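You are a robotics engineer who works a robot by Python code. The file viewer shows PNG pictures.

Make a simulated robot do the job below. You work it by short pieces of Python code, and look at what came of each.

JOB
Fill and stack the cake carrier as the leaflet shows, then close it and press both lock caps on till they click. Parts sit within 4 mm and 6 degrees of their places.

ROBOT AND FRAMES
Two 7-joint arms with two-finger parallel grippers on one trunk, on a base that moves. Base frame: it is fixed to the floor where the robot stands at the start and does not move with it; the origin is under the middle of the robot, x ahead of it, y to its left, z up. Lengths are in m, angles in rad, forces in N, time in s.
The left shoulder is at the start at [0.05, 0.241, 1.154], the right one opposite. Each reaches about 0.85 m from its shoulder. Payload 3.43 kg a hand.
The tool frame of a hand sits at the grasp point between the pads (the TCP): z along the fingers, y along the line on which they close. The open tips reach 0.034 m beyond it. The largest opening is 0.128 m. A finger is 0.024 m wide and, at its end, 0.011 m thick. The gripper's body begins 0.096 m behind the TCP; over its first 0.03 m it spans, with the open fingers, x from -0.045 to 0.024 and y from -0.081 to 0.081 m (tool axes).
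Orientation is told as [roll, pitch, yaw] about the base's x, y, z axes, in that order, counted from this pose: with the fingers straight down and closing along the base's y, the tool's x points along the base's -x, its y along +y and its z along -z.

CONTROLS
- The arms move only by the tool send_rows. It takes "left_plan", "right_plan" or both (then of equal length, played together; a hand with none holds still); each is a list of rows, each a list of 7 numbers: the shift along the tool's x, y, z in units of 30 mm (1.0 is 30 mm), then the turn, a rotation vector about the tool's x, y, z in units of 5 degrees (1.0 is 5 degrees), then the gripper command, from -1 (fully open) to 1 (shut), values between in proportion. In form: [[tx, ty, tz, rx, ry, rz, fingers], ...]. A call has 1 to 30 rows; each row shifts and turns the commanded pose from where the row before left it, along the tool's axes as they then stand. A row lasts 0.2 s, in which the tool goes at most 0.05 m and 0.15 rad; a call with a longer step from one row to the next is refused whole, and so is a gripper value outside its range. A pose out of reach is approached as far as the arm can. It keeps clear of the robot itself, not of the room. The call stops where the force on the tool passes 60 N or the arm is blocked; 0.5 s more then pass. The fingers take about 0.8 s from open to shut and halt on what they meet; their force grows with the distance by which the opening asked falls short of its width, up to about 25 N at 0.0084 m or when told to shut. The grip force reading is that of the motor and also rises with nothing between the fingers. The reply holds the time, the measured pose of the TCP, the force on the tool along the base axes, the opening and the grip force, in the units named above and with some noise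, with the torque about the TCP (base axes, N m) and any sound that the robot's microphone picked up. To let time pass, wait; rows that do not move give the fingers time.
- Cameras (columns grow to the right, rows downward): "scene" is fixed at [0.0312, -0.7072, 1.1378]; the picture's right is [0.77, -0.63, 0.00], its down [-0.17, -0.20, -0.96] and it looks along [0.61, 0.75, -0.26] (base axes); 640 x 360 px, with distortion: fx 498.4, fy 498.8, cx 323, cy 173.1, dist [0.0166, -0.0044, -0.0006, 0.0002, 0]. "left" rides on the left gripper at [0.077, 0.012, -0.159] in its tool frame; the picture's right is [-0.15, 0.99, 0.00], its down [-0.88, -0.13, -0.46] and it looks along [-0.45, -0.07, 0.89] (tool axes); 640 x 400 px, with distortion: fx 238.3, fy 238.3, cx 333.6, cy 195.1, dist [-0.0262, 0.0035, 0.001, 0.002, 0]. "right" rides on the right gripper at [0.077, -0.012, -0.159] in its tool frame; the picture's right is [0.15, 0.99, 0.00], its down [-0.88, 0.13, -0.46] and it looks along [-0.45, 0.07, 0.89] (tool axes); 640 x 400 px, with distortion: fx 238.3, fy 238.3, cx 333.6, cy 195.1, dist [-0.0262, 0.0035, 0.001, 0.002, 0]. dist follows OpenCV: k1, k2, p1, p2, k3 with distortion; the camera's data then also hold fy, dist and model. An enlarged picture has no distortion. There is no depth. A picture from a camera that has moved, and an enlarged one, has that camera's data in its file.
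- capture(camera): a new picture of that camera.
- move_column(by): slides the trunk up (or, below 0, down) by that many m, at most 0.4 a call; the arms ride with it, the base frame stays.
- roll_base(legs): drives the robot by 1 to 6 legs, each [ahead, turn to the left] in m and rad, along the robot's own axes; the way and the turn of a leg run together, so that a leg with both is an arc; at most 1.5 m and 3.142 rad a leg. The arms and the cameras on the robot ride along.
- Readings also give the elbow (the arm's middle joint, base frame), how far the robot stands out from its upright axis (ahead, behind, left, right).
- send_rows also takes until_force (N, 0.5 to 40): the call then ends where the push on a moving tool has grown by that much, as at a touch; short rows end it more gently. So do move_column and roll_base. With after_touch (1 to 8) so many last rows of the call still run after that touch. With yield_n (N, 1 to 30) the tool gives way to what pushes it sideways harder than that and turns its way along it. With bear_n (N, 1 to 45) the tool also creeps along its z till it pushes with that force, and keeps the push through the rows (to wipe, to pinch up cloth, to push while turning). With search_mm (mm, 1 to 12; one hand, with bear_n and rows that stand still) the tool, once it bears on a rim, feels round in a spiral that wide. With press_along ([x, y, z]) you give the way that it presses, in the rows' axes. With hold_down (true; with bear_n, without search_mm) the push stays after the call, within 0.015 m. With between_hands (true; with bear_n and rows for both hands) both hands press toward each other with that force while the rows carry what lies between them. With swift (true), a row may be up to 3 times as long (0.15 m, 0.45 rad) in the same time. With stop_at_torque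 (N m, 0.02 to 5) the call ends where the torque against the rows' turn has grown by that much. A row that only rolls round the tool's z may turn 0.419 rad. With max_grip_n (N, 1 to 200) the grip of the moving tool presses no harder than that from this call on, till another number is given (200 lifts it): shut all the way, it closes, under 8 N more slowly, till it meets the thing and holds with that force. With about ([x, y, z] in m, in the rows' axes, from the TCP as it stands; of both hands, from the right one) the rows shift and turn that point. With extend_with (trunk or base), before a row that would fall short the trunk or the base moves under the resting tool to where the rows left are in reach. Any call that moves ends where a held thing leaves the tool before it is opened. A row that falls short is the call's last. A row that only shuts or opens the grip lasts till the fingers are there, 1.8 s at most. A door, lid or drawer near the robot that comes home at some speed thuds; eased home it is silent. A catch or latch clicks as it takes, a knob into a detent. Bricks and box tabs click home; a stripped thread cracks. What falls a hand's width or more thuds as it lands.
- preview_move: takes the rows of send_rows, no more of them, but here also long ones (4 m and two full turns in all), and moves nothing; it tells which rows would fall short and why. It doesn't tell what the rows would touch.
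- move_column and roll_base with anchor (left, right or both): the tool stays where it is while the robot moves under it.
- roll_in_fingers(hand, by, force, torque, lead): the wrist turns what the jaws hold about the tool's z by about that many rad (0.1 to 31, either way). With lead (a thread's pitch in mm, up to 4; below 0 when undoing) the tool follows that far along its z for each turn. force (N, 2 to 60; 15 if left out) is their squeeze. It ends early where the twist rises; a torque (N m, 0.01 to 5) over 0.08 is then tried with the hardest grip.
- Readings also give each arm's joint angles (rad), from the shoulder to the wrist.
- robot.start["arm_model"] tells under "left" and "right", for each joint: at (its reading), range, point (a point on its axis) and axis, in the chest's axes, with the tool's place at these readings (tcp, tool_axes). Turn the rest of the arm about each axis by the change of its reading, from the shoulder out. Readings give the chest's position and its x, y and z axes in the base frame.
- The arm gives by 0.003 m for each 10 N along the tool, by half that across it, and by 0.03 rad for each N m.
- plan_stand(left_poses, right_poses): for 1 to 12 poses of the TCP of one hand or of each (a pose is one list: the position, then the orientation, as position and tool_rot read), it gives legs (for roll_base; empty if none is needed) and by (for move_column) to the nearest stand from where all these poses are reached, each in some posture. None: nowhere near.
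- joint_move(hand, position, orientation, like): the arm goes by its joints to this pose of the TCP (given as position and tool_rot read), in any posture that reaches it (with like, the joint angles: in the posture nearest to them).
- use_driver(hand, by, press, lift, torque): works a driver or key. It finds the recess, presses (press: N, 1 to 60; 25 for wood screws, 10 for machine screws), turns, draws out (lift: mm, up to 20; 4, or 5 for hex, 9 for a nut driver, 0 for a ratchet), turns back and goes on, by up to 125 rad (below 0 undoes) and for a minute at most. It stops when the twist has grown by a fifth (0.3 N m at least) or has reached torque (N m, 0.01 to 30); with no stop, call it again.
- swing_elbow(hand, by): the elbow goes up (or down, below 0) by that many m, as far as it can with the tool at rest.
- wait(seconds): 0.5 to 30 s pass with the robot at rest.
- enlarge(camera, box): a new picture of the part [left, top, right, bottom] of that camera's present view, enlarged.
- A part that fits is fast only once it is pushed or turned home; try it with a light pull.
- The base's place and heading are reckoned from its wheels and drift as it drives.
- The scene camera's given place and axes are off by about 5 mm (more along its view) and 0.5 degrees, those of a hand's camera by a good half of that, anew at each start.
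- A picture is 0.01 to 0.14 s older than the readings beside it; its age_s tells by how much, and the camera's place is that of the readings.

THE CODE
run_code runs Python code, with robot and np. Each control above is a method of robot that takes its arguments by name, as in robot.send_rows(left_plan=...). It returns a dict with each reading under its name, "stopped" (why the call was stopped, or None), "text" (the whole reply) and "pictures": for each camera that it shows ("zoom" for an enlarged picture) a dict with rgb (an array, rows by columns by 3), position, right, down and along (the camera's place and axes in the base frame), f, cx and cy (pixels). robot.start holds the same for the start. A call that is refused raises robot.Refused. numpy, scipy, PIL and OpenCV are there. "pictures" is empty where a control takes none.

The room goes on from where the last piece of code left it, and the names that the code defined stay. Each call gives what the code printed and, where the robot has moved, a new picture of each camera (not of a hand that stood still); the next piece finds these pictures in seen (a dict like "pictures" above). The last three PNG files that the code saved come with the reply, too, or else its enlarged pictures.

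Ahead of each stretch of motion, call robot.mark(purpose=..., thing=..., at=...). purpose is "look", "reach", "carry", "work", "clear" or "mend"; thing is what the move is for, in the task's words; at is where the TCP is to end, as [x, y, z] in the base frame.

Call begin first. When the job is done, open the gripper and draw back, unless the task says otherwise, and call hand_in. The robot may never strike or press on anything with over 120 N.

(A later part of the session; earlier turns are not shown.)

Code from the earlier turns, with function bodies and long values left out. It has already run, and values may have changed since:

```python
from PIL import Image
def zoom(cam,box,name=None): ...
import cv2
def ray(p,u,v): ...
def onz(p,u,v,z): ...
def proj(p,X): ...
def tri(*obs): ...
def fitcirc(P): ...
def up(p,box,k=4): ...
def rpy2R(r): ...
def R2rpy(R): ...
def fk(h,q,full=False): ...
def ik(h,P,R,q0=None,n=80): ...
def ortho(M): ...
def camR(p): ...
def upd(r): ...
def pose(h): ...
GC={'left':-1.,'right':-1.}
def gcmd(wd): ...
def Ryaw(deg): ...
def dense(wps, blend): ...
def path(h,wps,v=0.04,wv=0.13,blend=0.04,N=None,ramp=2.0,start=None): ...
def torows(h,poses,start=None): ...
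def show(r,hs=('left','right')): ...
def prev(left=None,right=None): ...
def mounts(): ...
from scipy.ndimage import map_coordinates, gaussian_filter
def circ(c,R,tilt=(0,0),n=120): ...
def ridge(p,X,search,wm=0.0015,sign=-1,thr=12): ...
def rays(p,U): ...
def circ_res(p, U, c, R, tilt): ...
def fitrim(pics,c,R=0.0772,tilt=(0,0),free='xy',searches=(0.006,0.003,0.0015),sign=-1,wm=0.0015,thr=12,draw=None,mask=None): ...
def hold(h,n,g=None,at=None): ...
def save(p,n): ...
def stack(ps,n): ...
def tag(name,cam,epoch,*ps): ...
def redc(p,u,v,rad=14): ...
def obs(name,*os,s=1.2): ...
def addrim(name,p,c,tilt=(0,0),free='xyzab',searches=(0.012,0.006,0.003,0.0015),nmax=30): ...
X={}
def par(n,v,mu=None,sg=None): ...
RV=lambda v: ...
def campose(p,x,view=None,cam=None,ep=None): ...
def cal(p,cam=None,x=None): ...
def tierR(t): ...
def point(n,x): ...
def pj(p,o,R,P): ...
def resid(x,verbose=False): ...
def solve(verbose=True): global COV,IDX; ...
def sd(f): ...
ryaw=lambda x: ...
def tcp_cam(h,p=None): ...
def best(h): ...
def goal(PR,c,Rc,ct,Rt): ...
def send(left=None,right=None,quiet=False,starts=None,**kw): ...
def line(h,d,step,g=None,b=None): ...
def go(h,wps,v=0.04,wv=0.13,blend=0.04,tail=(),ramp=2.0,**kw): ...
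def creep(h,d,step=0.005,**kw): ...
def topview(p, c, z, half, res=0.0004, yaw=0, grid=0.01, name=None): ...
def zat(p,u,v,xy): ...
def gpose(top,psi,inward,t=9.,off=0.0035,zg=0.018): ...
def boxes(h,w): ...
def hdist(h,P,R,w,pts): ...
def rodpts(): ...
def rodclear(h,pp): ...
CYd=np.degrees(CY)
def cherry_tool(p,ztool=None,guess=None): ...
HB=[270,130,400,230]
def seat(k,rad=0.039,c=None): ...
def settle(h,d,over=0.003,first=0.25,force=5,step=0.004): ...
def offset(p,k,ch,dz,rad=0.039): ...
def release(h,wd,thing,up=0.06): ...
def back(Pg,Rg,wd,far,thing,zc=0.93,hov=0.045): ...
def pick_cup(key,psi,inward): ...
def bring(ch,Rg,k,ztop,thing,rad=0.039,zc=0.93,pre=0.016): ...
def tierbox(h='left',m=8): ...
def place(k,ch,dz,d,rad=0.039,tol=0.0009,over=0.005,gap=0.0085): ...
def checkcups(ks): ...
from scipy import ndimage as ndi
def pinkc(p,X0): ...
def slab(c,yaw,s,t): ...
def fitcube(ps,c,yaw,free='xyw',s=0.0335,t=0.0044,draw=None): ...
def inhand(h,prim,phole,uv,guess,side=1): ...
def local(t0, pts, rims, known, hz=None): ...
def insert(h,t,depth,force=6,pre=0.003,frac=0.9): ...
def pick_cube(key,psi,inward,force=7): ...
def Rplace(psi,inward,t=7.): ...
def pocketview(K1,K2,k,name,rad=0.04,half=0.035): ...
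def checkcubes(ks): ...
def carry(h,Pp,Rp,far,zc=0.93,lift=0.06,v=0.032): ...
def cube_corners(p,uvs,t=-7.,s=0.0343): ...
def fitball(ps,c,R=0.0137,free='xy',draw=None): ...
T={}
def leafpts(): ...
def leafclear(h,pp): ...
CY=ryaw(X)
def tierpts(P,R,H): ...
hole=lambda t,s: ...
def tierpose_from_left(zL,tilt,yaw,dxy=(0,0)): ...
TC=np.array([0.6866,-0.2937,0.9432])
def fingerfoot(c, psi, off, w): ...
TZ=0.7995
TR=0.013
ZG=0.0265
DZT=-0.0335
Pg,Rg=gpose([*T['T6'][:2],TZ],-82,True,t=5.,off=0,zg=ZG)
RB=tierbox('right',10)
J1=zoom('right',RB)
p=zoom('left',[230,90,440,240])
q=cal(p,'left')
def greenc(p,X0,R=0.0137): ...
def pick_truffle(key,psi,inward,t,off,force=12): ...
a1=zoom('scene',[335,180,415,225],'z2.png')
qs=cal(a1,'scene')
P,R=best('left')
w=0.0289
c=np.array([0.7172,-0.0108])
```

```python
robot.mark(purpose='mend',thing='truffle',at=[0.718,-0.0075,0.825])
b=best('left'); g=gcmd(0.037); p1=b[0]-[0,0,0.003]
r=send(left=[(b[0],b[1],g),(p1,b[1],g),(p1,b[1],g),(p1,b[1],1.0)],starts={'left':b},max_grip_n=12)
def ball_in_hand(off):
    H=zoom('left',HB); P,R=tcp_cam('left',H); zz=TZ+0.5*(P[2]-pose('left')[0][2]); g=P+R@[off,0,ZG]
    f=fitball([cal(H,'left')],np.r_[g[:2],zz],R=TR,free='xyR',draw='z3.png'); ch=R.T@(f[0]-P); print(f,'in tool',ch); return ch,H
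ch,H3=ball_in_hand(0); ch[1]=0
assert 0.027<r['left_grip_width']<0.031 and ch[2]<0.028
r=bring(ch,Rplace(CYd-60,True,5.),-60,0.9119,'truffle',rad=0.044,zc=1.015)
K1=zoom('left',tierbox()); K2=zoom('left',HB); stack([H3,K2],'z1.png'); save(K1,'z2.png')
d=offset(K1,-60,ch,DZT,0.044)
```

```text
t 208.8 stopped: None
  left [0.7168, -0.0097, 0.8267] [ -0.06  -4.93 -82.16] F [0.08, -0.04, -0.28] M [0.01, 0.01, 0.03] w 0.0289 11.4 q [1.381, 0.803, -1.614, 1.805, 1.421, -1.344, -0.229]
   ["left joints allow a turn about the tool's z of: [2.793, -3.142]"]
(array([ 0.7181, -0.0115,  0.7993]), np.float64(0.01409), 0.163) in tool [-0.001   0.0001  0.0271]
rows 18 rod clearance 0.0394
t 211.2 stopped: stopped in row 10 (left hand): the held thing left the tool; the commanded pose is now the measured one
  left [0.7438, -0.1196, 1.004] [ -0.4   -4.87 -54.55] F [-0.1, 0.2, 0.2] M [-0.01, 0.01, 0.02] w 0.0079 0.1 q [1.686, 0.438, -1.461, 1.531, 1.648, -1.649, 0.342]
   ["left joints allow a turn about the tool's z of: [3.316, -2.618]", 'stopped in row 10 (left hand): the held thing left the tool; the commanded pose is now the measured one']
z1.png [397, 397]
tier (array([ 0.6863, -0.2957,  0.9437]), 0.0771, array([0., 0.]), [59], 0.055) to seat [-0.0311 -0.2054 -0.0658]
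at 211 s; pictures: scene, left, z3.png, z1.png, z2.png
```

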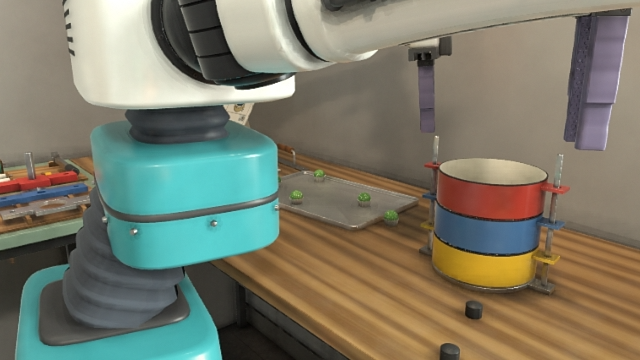

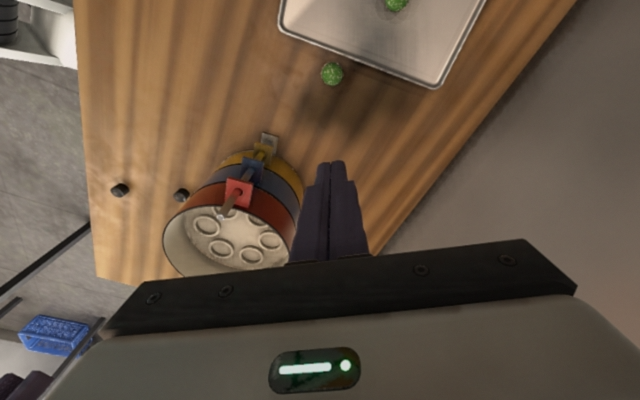

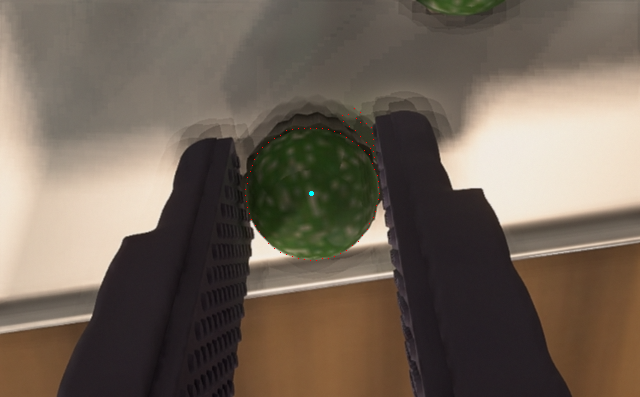

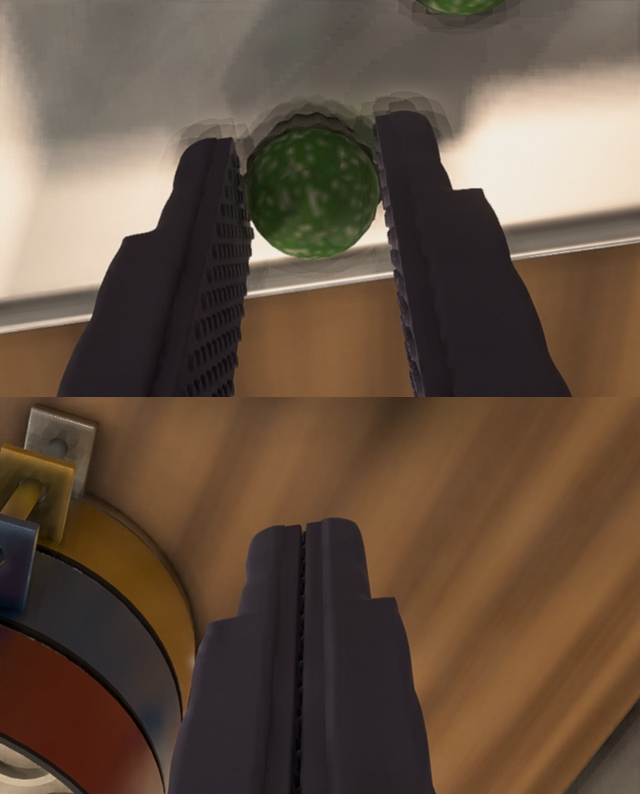

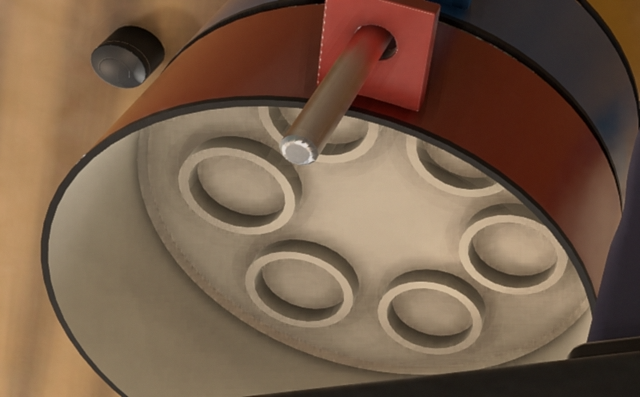

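```python
print(r['text'])
a1=zoom('scene',[355,192,435,237]); a2=zoom('left',[285,40,385,105]); stack([a1,a2],'z1.png')
f=fitball([cal(a1,'scene'),cal(a2,'left')],tri((cal(a1,'scene'),292,190),(cal(a2,'left'),300,215))[0],R=0.014,free='xyzR'); print(f)
```

```text
time: 211.2
left_position: [0.7438, -0.1196, 1.004]
left_tool_rot: [-0.007, -0.085, -0.952]
left_wrist_force: [-0.1, 0.2, 0.2]
left_moment: [-0.01, 0.01, 0.02]
left_grip_width: 0.0079
left_gripper_force: 0.1
left_joint angles: [1.686, 0.438, -1.461, 1.531, 1.648, -1.649, 0.342]
left_elbow: [0.6325, 0.1752, 1.1902]
right_position: [0.5308, -0.4883, 1.0698]
right_tool_rot: [0.002, -0.003, -0.877]
right_wrist_force: [0.2, -0.6, 1.0]
right_moment: [0.02, -0.01, 0.0]
right_grip_width: 0.0294
right_gripper_force: 0.1
right_joint angles: [1.84, 1.208, -1.351, 2.04, -1.26, 1.941, -1.553]
right_elbow: [0.3095, -0.6563, 1.192]
left joints allow a turn about the tool's z of: [3.316, -2.618]
trunk travel left (down, up): [-0.324, 0.077]
robot x, y, heading: [0.2375, -0.1094, -0.189]
stands out: [0.557, 0.28, 0.418, 0.589]
chest position: [0.2355, -0.1084, 1.1525]
chest axes: [[0.9821, -0.1884, 0.0], [0.1884, 0.9821, 0.0001], [-0.0001, -0.0001, 1.0]]
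stopped in row 10 (left hand): the held thing left the tool; the commanded pose is now the measured one
z1.png [358, 397]
(array([ 0.7158, -0.0675,  0.7949]), np.float64(0.01404), 0.149)
at 211 s; pictures: z1.png
```

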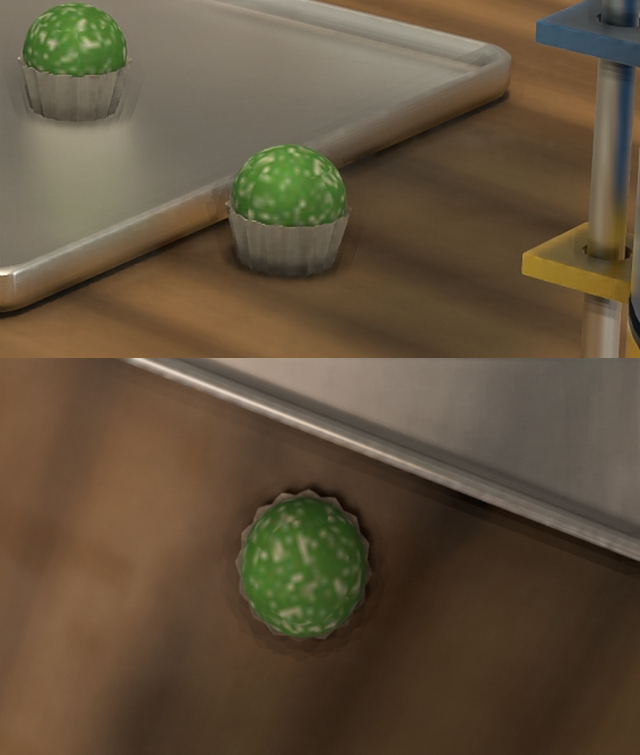

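```python
ZG=0.0232
def pick_truffle(key,psi,inward,t,off,force=16,tz=TZ,purpose='reach'):
    p=zoom('left',[230,90,440,240]); q=cal(p,'left'); dP=0.5*(pose('left')[0]-tcp_cam('left',p)[0])
    f=fitball([q],np.r_[T[key][:2],tz-dP[2]],R=0.014,free='xyR'); print(f)
    assert np.linalg.norm(f[0][:2]-T[key][:2])<0.006 and abs(f[1]-0.014)<0.001
    Pg,Rg=gpose([*(f[0]+dP)[:2],tz],psi,inward,t=t,off=off,zg=ZG)
    robot.mark(purpose=purpose,thing='truffle',at=list(map(float,Pg)))
    r=go('left',[(Pg+[0,0,0.025],Rg),(Pg,Rg)],v=0.015,blend=0.005,quiet=True)
    r=send(left=hold('left',1,1.0),max_grip_n=force)
    H=zoom('left',HB); P,R=tcp_cam('left',H); zz=tz+0.5*(P[2]-pose('left')[0][2]); g=P+R@[off if inward else -off,0,ZG]
    f=fitball([cal(H,'left')],np.r_[g[:2],zz],R=0.014,free='xyR',draw='z3.png'); ch=R.T@(f[0]-P); print(f,'in tool',ch); ch[1]=0
    assert 0.025<r['left_grip_width']<0.032
    return ch,H
T['T6']=f[0]
Pg,Rg=gpose([*T['T6'][:2],0.7962],-82,True,t=5.,off=0,zg=ZG)
robot.mark(purpose='mend',thing='truffle',at=list(map(float,Pg)))
r=go('left',[(Pg+[0,0,0.12],Rg,gcmd(0.046)),(Pg+[0,0,0.04],Rg)],blend=0.05)
ch,H3=pick_truffle('T6',-82,True,5.,0,tz=0.7962,purpose='mend')
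a1=zoom('scene',[355,192,435,237],'z2.png')
```

```text
t 213.4 stopped: None
  left [0.7198, -0.0629, 0.8595] [  0.06  -4.81 -81.93] F [-0.8, -0.8, 0.0] M [0.03, -0.03, -0.01] w 0.0461 0.1 q [1.421, 0.648, -1.573, 1.749, 1.445, -1.417, -0.136]
   ["left joints allow a turn about the tool's z of: [2.793, -3.142]"]
(array([ 0.7154, -0.068 ,  0.7956]), np.float64(0.01408), 0.107)
t 216.1 stopped: None
  left [0.7137, -0.0664, 0.8191] [ -0.17  -5.1  -81.99] F [-0.03, -0.15, 0.16] M [-0.01, 0.0, 0.01] w 0.0286 15.0 q [1.347, 0.634, -1.6, 1.724, 1.382, -1.353, -0.136]
   ["left joints allow a turn about the tool's z of: [2.793, -3.142]"]
(array([ 0.7152, -0.0672,  0.795 ]), np.float64(0.01379), 0.158) in tool [0.0008 0.0001 0.0218]
at 216 s; pictures: scene, left, z3.png, z2.png
```

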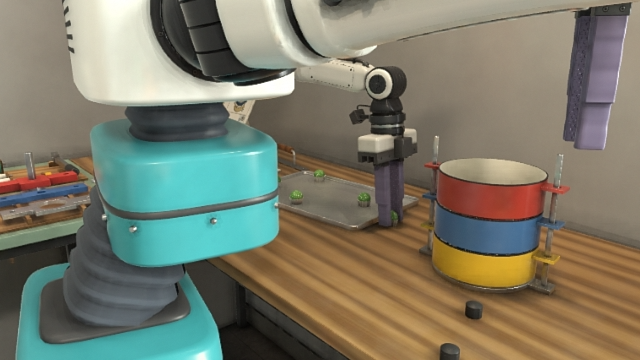

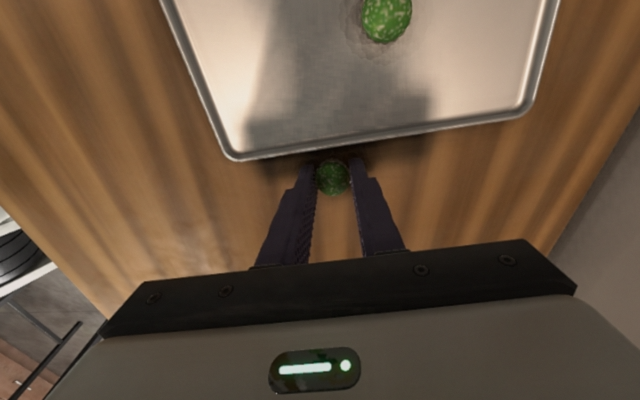

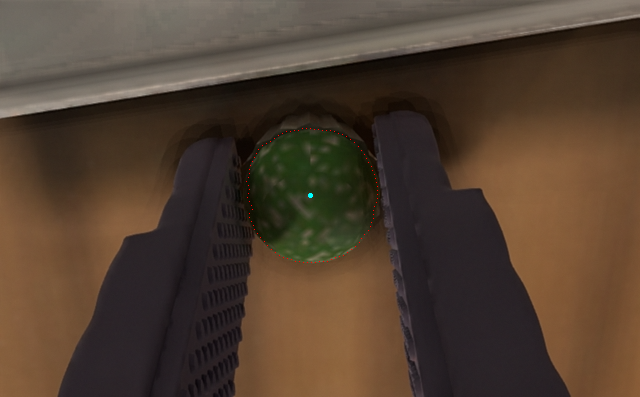

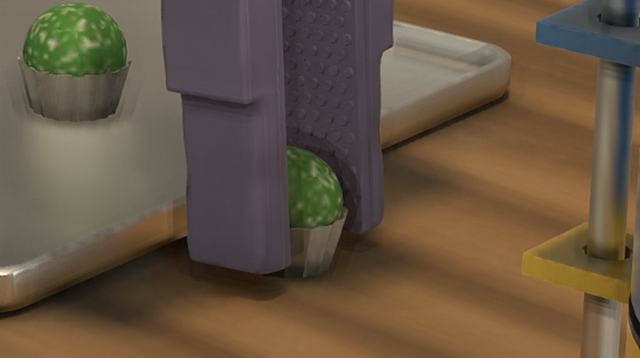

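```python
def carry(h,Pp,Rp,far,zc=0.93,lift=0.05,v=0.028):
    b=best(h); e1=np.array([np.cos(CY),np.sin(CY),0])
    via=np.r_[X['rodL'][:2],zc]+e1*(0.07 if far else -0.07)
    pre=np.r_[via[0],via[1]+0.06,zc]; low=np.r_[via[0],0.0,b[0][2]+lift+0.01]
    wps=[(b[0]+[0,0,lift],b[1])]+([(low,Rp)] if b[0][1]>0.1 else [])+[(pre,Rp),(via,Rp),(np.r_[Pp[:2],zc],Rp),(Pp,Rp)]
    for vv in(v,v*1.1,v*1.2,v*1.35):
        pp=path(h,wps,start=b,blend=0.035,v=vv,ramp=3)
        if len(pp)<=30: break
    print('rows',len(pp),'rod clearance',rodclear(h,pp)); return pp,b
r=bring(ch,Rplace(CYd-60,True,5.),-60,0.9119,'truffle',rad=0.044,zc=1.01); assert not r['stopped']
K1=zoom('left',tierbox()); K2=zoom('left',HB); stack([H3,K2],'z1.png'); save(K1,'z2.png')
d=offset(K1,-60,ch,DZT,0.044)
```

```text
rows 19 rod clearance 0.0378
t 220.4 stopped: None
  left [0.7129, -0.3284, 0.9514] [  0.    -5.33 -51.11] F [-0.5, -0.1, -0.8] M [0.01, -0.01, 0.01] w 0.0286 14.8 q [1.625, -0.232, -1.536, 0.897, 1.56, -1.536, 0.426]
   ["left joints allow a turn about the tool's z of: [3.316, -2.443]"]
z1.png [397, 397]
tier (array([ 0.6849, -0.2975,  0.9447]), 0.0771, array([0., 0.]), [86], 0.033) to seat [ 0.0014 -0.0001 -0.0188]
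at 220 s; pictures: scene, left, z1.png, z2.png
```

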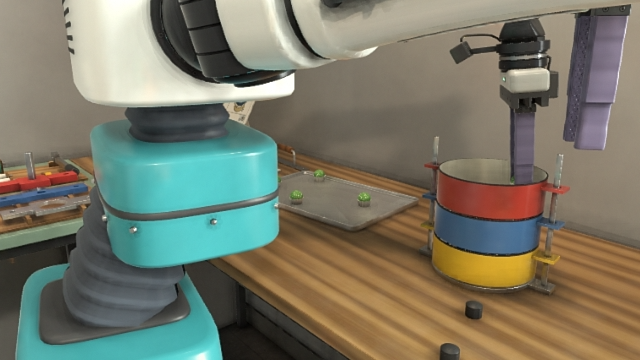

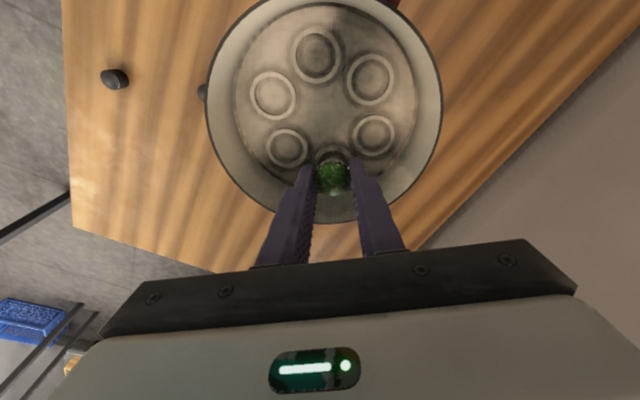

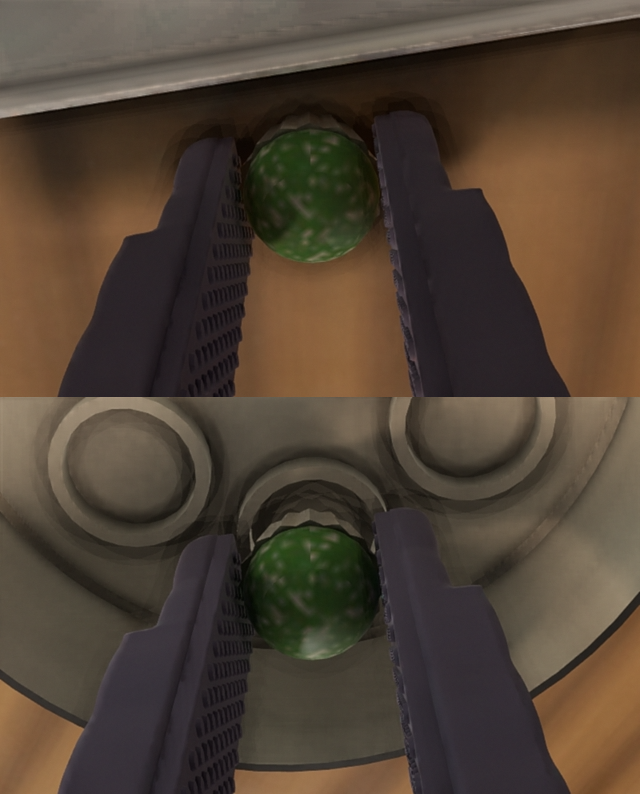

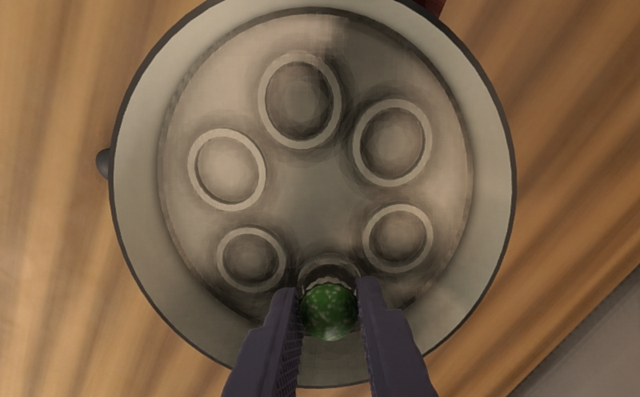

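```python
r,d,K1=place(-60,ch,DZT,d,0.044,tol=0.0009,gap=0.008,over=0.003)
K2=zoom('left',HB); K3=zoom('right',RB); stack([K2,K3],'z1.png')
```

```text
tier (array([ 0.6863, -0.2953,  0.9443]), 0.0771, array([0., 0.]), [79], 0.034) to seat [ 0.0016  0.0002 -0.0084]
t 222.4 stopped: stopped in row 4 (left hand): the force on the tool changed by as much as was asked; the commanded pose now lies on the row's line, as far along as the tool got
  left [0.7158, -0.3268, 0.9366] [  0.    -5.33 -51.11] F [0.2, -0.1, 1.1] M [-0.04, 0.01, 0.03] w 0.0286 14.5 q [1.595, -0.23, -1.545, 0.895, 1.539, -1.517, 0.422]
   ["left joints allow a turn about the tool's z of: [3.316, -2.618]", "stopped in row 4 (left hand): the force on the tool changed by as much as was asked; the commanded pose now lies on the row's line, as far along as the tool got"]
moved [ 0.0029  0.0017 -0.0048] asked [ 0.0013  0.0001 -0.0084]
tier (array([ 0.686 , -0.2954,  0.9441]), 0.0771, array([0., 0.]), [77], 0.023) to seat [-0.0009 -0.0011 -0.0038]
z1.png [397, 397]
at 222 s; pictures: scene, left, z1.png
```

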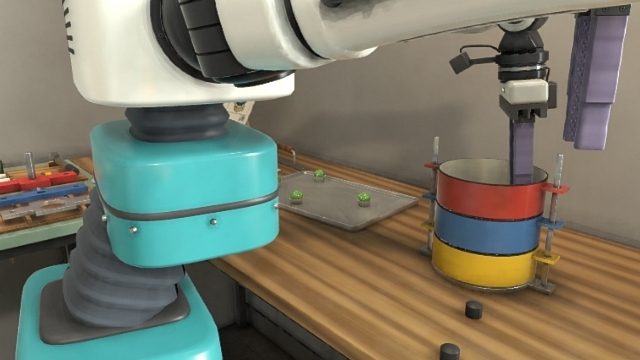

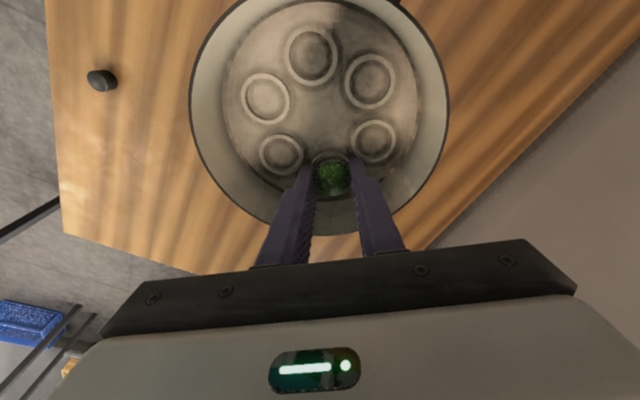

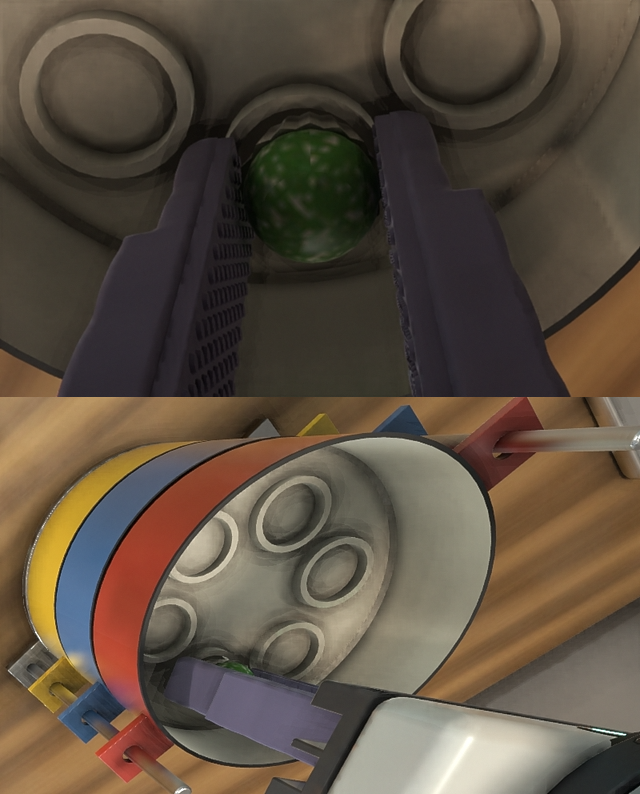

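```python
def checktruf(ks):
    p=zoom('right',RB); q=cal(p,'right'); c=fitrim([q],TC,R=0.0771,free='xyz')[0]
    for k in ks:
        try:
            f=fitball([q],np.r_[seat(k,0.044,c),c[2]-0.0315],R=0.014,free='xyR'); print(k,'off',f[0][:2]-seat(k,0.044,c),f[1:])
        except Exception as e: print(k,'not seen')
    return p
ZG=0.0245
release('left',0.037,'truffle')
Pg,Rg=gpose([*T['T5'][:2],TZ],-10,True,t=3.,off=0,zg=ZG)
r=back(Pg,Rg,0.046,True,'truffle',zc=1.005,hov=0.04)
K3=checktruf([-60]); save(K3,'z1.png')
```

```text
rows 13 rod clearance 0.0303
t 227.8 stopped: None
  left [0.7469, 0.0426, 0.8647] [  0.46  -3.04 -10.08] F [-0.7, -0.7, 0.2] M [-0.04, 0.01, 0.0] w 0.0457 0.1 q [1.447, 0.874, -1.573, 1.785, 1.426, -1.468, 0.932]
   ["left joints allow a turn about the tool's z of: [3.84, -2.094]"]
-60 off [0.0014 0.0013] (np.float64(0.01358), 0.273)
at 228 s; pictures: scene, left, z1.png
```

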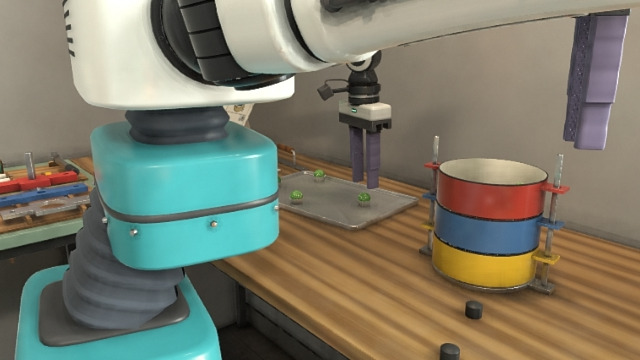

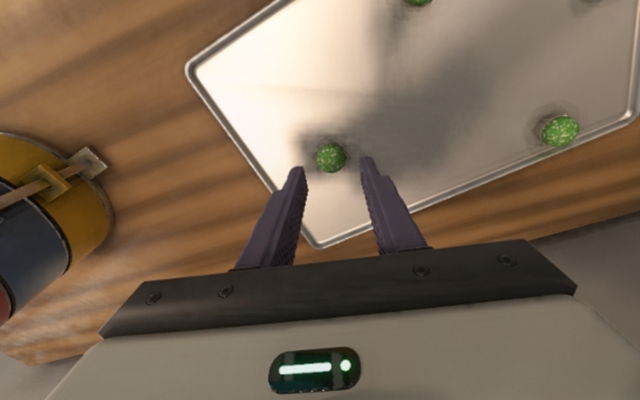

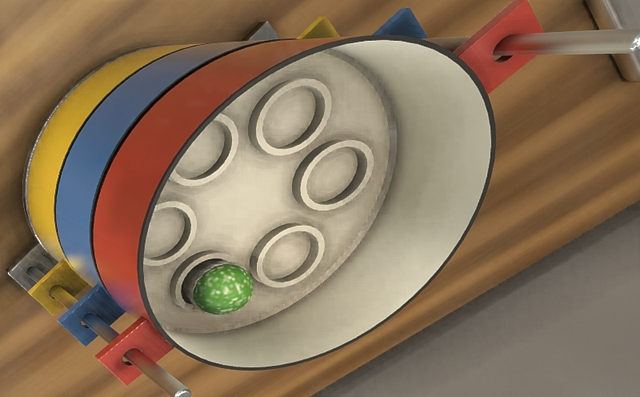

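```python
ch,H3=pick_truffle('T5',-10,True,3.,0)
r=bring(ch,Rplace(CYd+20,True,3.),0,0.9119,'truffle',rad=0.044,zc=1.01); assert not r['stopped']
K1=zoom('left',tierbox()); K2=zoom('left',HB); stack([H3,K2],'z1.png'); save(K1,'z2.png')
d=offset(K1,0,ch,DZT,0.044)
def checktruf_left(K1,ks):
    q=cal(K1,'left'); c=fitrim([q],TC,R=0.0771,free='xyz')[0]
    for k in ks:
        f=fitball([q],np.r_[seat(k,0.044,c),c[2]-0.0325],R=0.014,free='xyR'); print(k,'off',f[0][:2]-seat(k,0.044,c),f[1:])
checktruf_left(K1,[-60])
```

```text
(array([0.7459, 0.0392, 0.7997]), np.float64(0.01412), 0.159)
t 230.4 stopped: None
  left [0.7447, 0.0423, 0.8233] [-0.46 -3.21 -9.97] F [-0.13, -0.17, 0.24] M [0.05, 0.01, -0.02] w 0.0286 14.6 q [1.367, 0.869, -1.611, 1.761, 1.36, -1.367, 0.93]
   ["left joints allow a turn about the tool's z of: [3.84, -2.094]"]
(array([0.7464, 0.0402, 0.7995]), np.float64(0.01401), 0.115) in tool [-0.0002  0.0001  0.0238]
rows 20 rod clearance 0.0483
t 234.9 stopped: None
  left [0.7279, -0.2867, 0.9512] [ 0.11 -2.92 28.93] F [0.2, -0.5, 0.1] M [0.02, 0.02, -0.03] w 0.0286 14.9 q [1.621, -0.19, -1.532, 0.892, 1.543, -1.637, 1.773]
   ["left joints allow a turn about the tool's z of: [4.712, -1.222]"]
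z1.png [397, 397]
tier (array([ 0.6865, -0.2978,  0.9448]), 0.0771, array([0., 0.]), [78], 0.021) to seat [-0.0002 -0.0016 -0.016 ]
-60 off [0.0009 0.0007] (np.float64(0.01393), 0.148)
at 235 s; pictures: scene, left, z3.png, z1.png, z2.png
```

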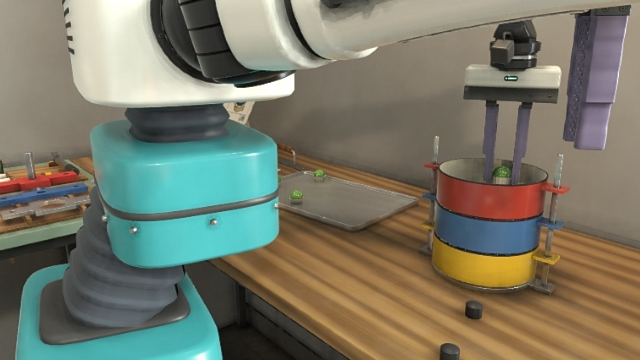

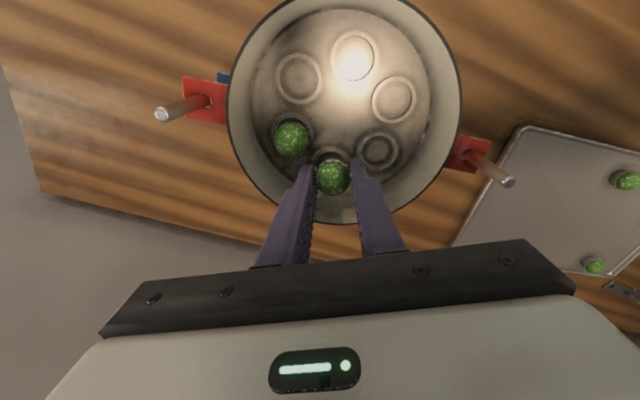

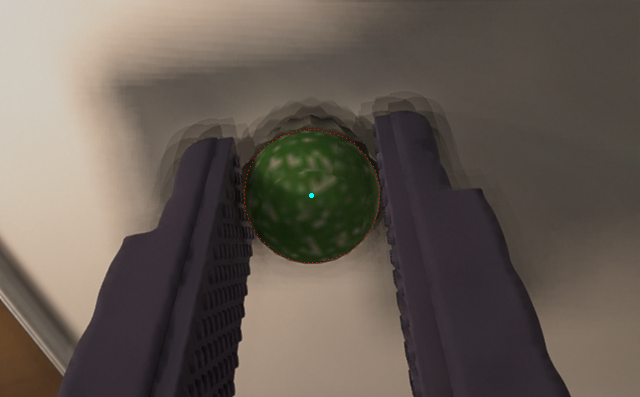

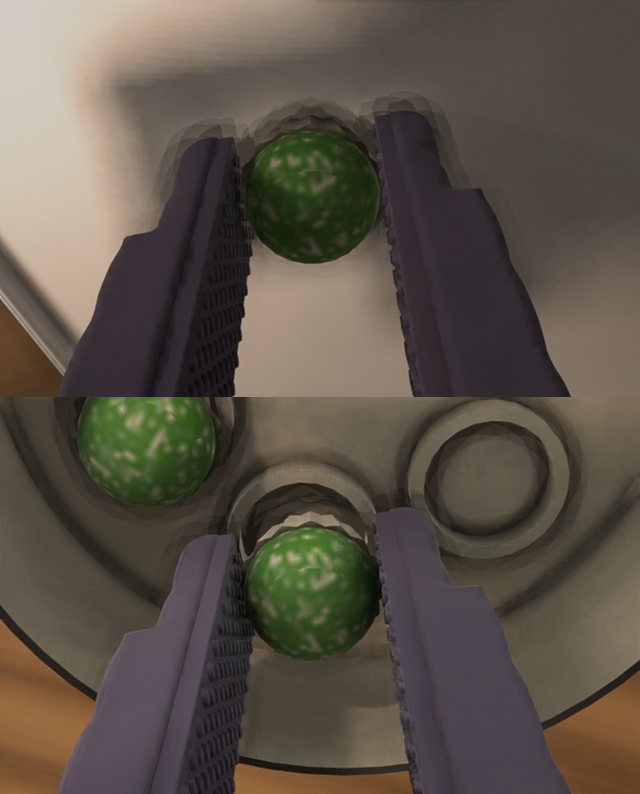

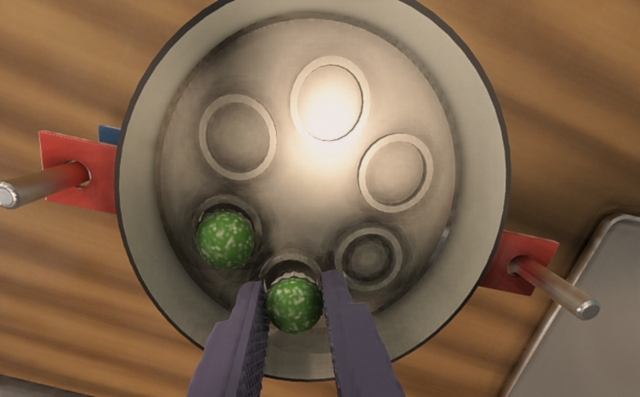

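```python
V4=zoom('left',[135,85,215,135]); V5=zoom('left',[470,150,550,200]); V6=K1
r,d,K1=place(0,ch,DZT,d,0.044,tol=0.0009,gap=0.008,over=0.003)
K2=zoom('left',HB); K3=zoom('right',RB); stack([K2,K3],'z1.png'); stack([V4,V5],'z2.png')
```

```text
tier (array([ 0.6878, -0.2974,  0.9441]), 0.0771, array([0., 0.]), [75], 0.028) to seat [-0.0013 -0.0002 -0.0085]
t 237.0 stopped: stopped in row 4 (left hand): the force on the tool changed by as much as was asked; the commanded pose now lies on the row's line, as far along as the tool got
  left [0.7275, -0.2877, 0.9364] [ 0.11 -2.92 28.82] F [1.3, 1.1, 1.9] M [-0.01, -0.02, -0.02] w 0.0286 14.5 q [1.593, -0.187, -1.541, 0.904, 1.524, -1.618, 1.782]
   ["left joints allow a turn about the tool's z of: [4.712, -1.222]", "stopped in row 4 (left hand): the force on the tool changed by as much as was asked; the commanded pose now lies on the row's line, as far along as the tool got"]
moved [-0.003   0.0005 -0.0074] asked [-0.0011 -0.0002 -0.0085]
tier (array([ 0.6867, -0.2969,  0.9442]), 0.0771, array([0., 0.]), [75], 0.033) to seat [ 0.0011 -0.0007 -0.0012]
z1.png [397, 397]
z2.png [397, 397]
at 237 s; pictures: scene, left, z1.png, z2.png
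```

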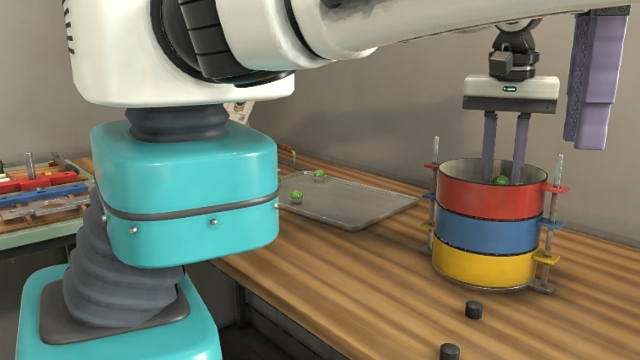

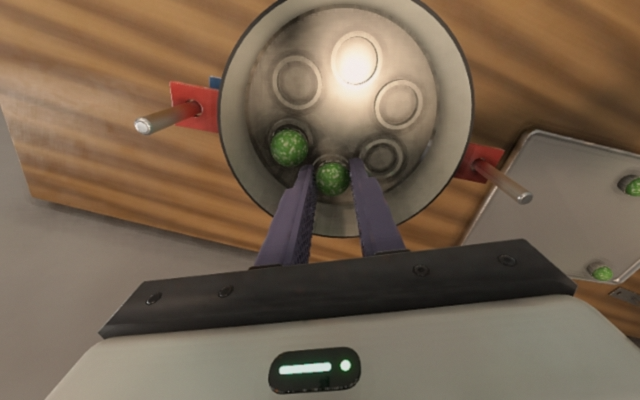

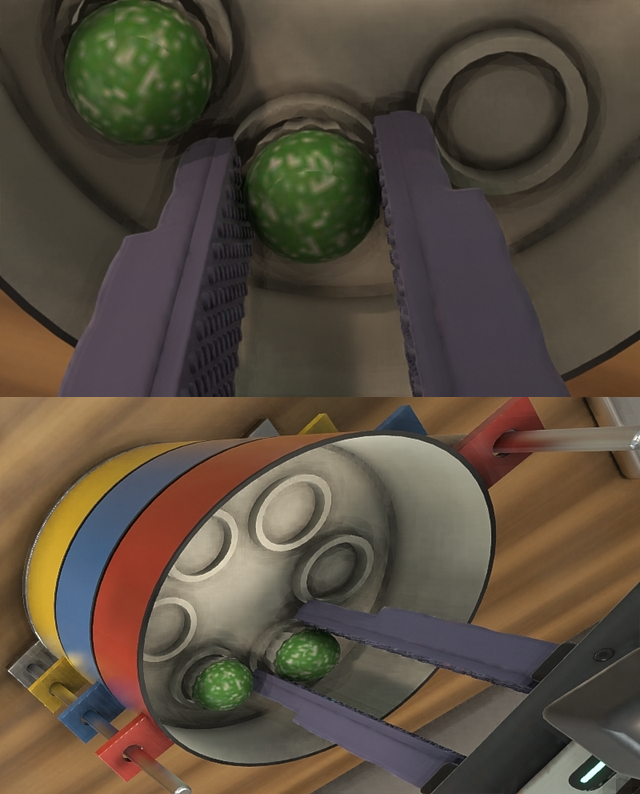

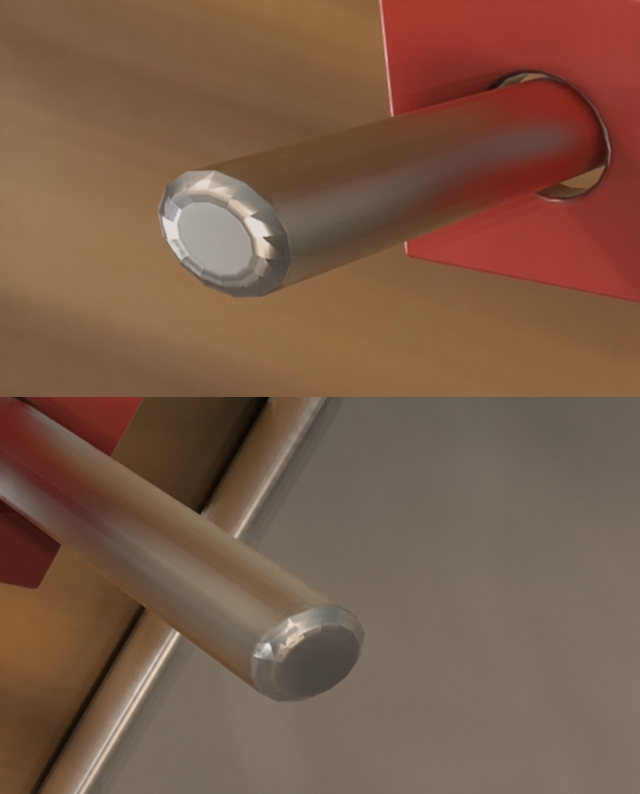

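```python
def place(k,ch,dz,d,rad=0.039,tol=0.0025,over=0.003,gap=0.008):
    g=0.85
    if np.linalg.norm(d[:2])>tol:
        b=best('left'); p1=b[0]+[0.85*d[0],0.85*d[1],min(0,d[2]+gap)]
        send(left=[(p1,b[1],GC['left'])],starts={'left':b},quiet=True)
        d=offset(zoom('left',tierbox()),k,ch,dz,rad); g=0.5
    r=settle('left',d*[g,g,1],over=over,first=0.2)
    p=zoom('left',tierbox()); return r,offset(p,k,ch,dz,rad),p
release('left',0.037,'truffle')
Pg,Rg=gpose([*T['T2'][:2],TZ],-70,False,t=0.,off=0,zg=ZG)
r=back(Pg,Rg,0.044,True,'truffle',zc=1.005,hov=0.04)
K3=checktruf([-60,0]); M=zoom('left',[200,40,480,240]); stack([K3,M],'z2.png')
q=cal(M,'left'); c=fitball([q],np.r_[T['T2'][:2],TZ],R=0.014)[0]; im=topview(q,c,0.793,0.07,0.0002,0,grid=0)
for x,y in fingerfoot(c,-70,0,0.044): cv2.circle(im,(int(350-(y-c[1])/0.0002),int(350-(x-c[0])/0.0002)),2,(0,255,255),-1)
Image.fromarray(im).save('z1.png')
```

```text
rows 19 rod clearance 0.0407
t 243.4 stopped: None
  left [0.6729, 0.2784, 0.8653] [  0.29  -0.06 -69.96] F [-0.8, -1.1, 0.9] M [-0.01, 0.01, -0.01] w 0.0446 0.2 q [1.299, 1.56, -1.477, 1.932, 1.499, -1.401, -0.654]
   ["left joints allow a turn about the tool's z of: [2.269, -3.665]"]
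-60 off [0.0014 0.0014] (np.float64(0.01361), 0.255)
0 off [-0.0013  0.0007] (np.float64(0.01361), 0.306)
z2.png [397, 397]
at 243 s; pictures: scene, left, z2.png, z1.png
```

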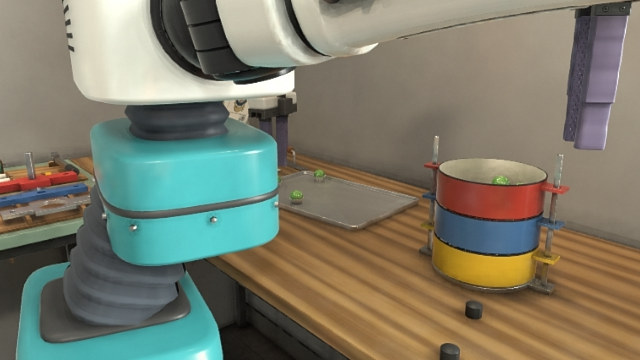

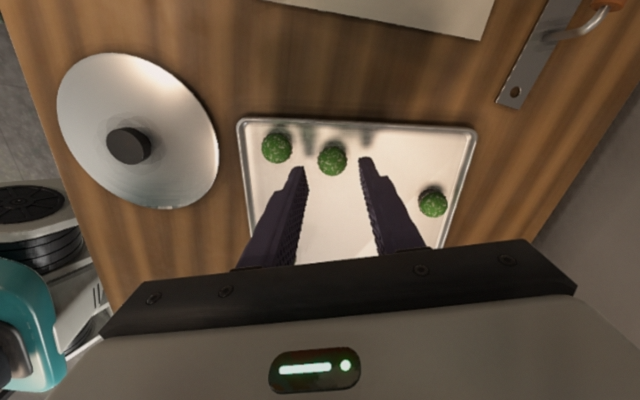

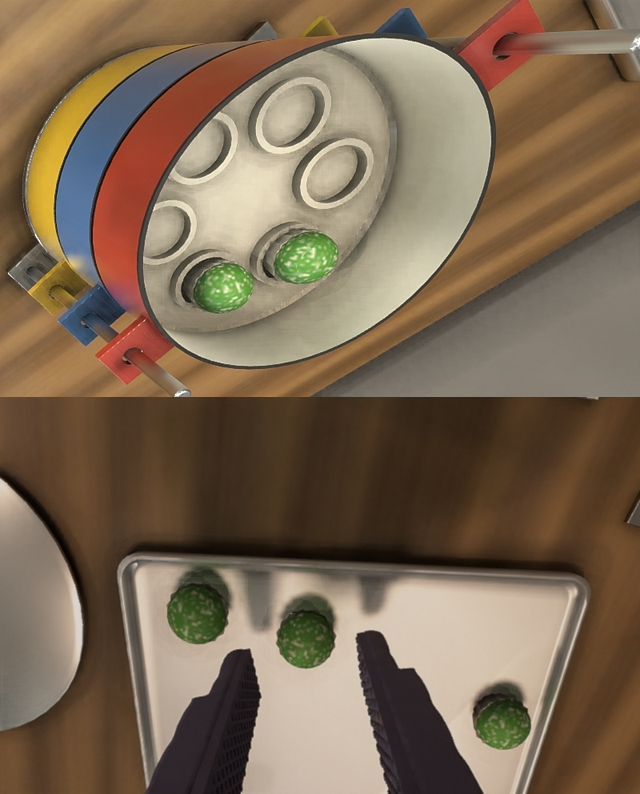

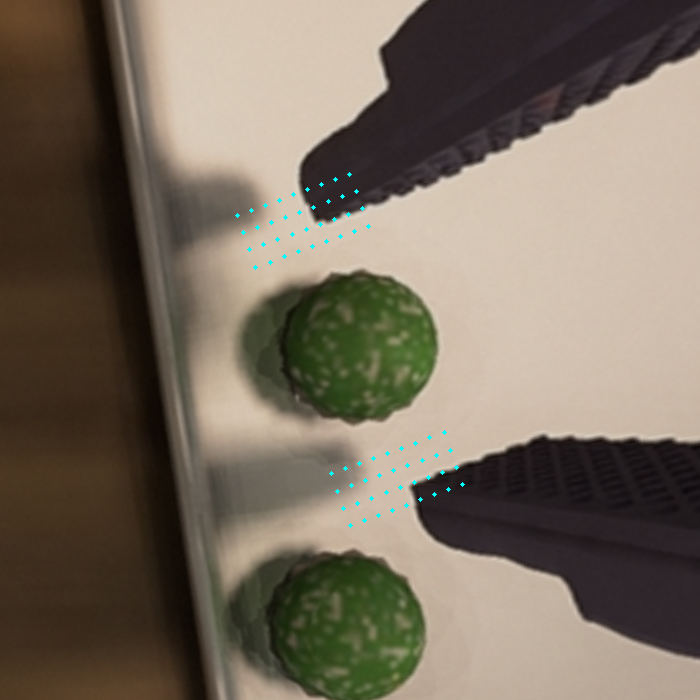

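```python
LD2=zoom('left',[45,40,235,220]); HN2=zoom('left',[485,0,640,115]); LD2['dP']=0.5*(pose('left')[0]-tcp_cam('left')[0]); M['dP']=LD2['dP']
ch,H3=pick_truffle('T2',-70,False,0.,0)
r=bring(ch,Rplace(CYd+80-180,False,0.),60,0.9119,'truffle',rad=0.044,zc=1.01); assert not r['stopped']
K1=zoom('left',tierbox()); K2=zoom('left',HB); stack([H3,K2],'z1.png'); save(K1,'z2.png')
d=offset(K1,60,ch,DZT,0.044)
```

```text
(array([0.6716, 0.2773, 0.7991]), np.float64(0.01403), 0.186)
t 246.2 stopped: None
  left [0.6735, 0.2806, 0.8258] [ -0.23   0.17 -70.02] F [0.23, 0.1, 0.3] M [0.01, 0.0, -0.01] w 0.0286 14.5 q [1.223, 1.525, -1.522, 1.887, 1.463, -1.299, -0.656]
   ["left joints allow a turn about the tool's z of: [2.269, -3.665]"]
(array([0.673 , 0.278 , 0.7993]), np.float64(0.01422), 0.426) in tool [-0.001  -0.0001  0.0261]
rows 28 rod clearance 0.0339
t 248.4 stopped: stopped in row 9 (left hand): the held thing left the tool; the commanded pose is now the measured one
  left [0.7, 0.1633, 0.8813] [ -0.23  -0.11 -78.55] F [-0.4, 0.0, -0.4] M [0.03, 0.01, -0.03] w 0.0057 0.6 q [1.433, 1.262, -1.525, 1.955, 1.503, -1.508, -0.487]
   ["left joints allow a turn about the tool's z of: [2.443, -3.491]", 'stopped in row 9 (left hand): the held thing left the tool; the commanded pose is now the measured one']
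Traceback (most recent call last):
  File "code92", line 4, in <module>
    r=bring(ch,Rplace(CYd+80-180,False,0.),60,0.9119,'truffle',rad=0.044,zc=1.01); assert not r['stopped']
                                                                                          ^^^^^^^^^^^^^^^^
AssertionError
at 248 s; pictures: scene, left, z3.png
```

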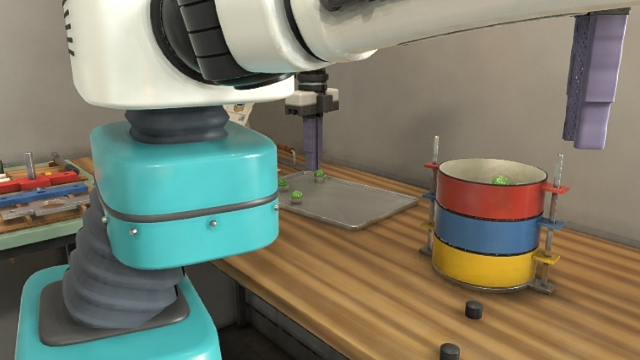

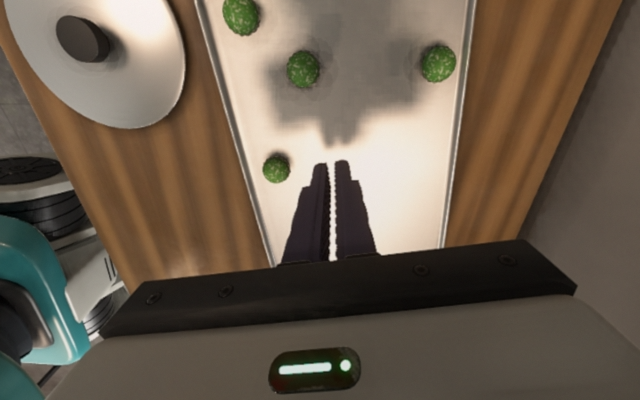

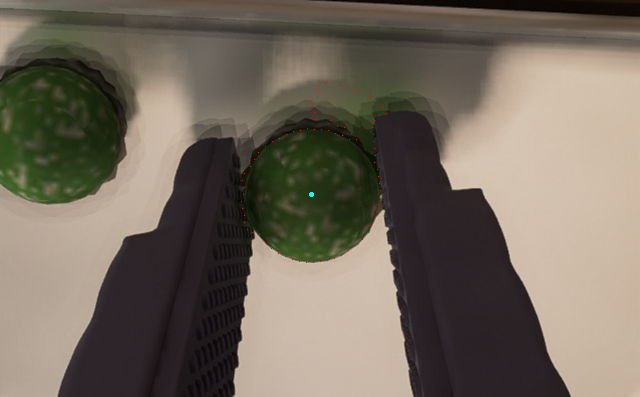

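```python
a2=zoom('left',[215,0,375,110]); a1=zoom('scene',[265,163,345,208]); stack([a1,a2],'z1.png')
q=cal(a2,'left'); c0=onz(cal(robot.capture(camera='left')['pictures']['left'],'left'),303,68,TZ); f=fitball([q],c0,R=0.014,free='xyR'); print(f, pose('left')[0]-tcp_cam('left')[0]); print(fitball([q],np.r_[T['T1'][:2],TZ],R=0.014),T['T1'])
```

```text
z1.png [358, 397]
(array([0.6695, 0.2401, 0.7995]), np.float64(0.01418), 0.053) [-0.0007  0.003   0.0002]
(array([0.6183, 0.2791, 0.7995]), 0.014, 0.11) [0.6191 0.2808 0.801 ]
at 248 s; pictures: z1.png
```

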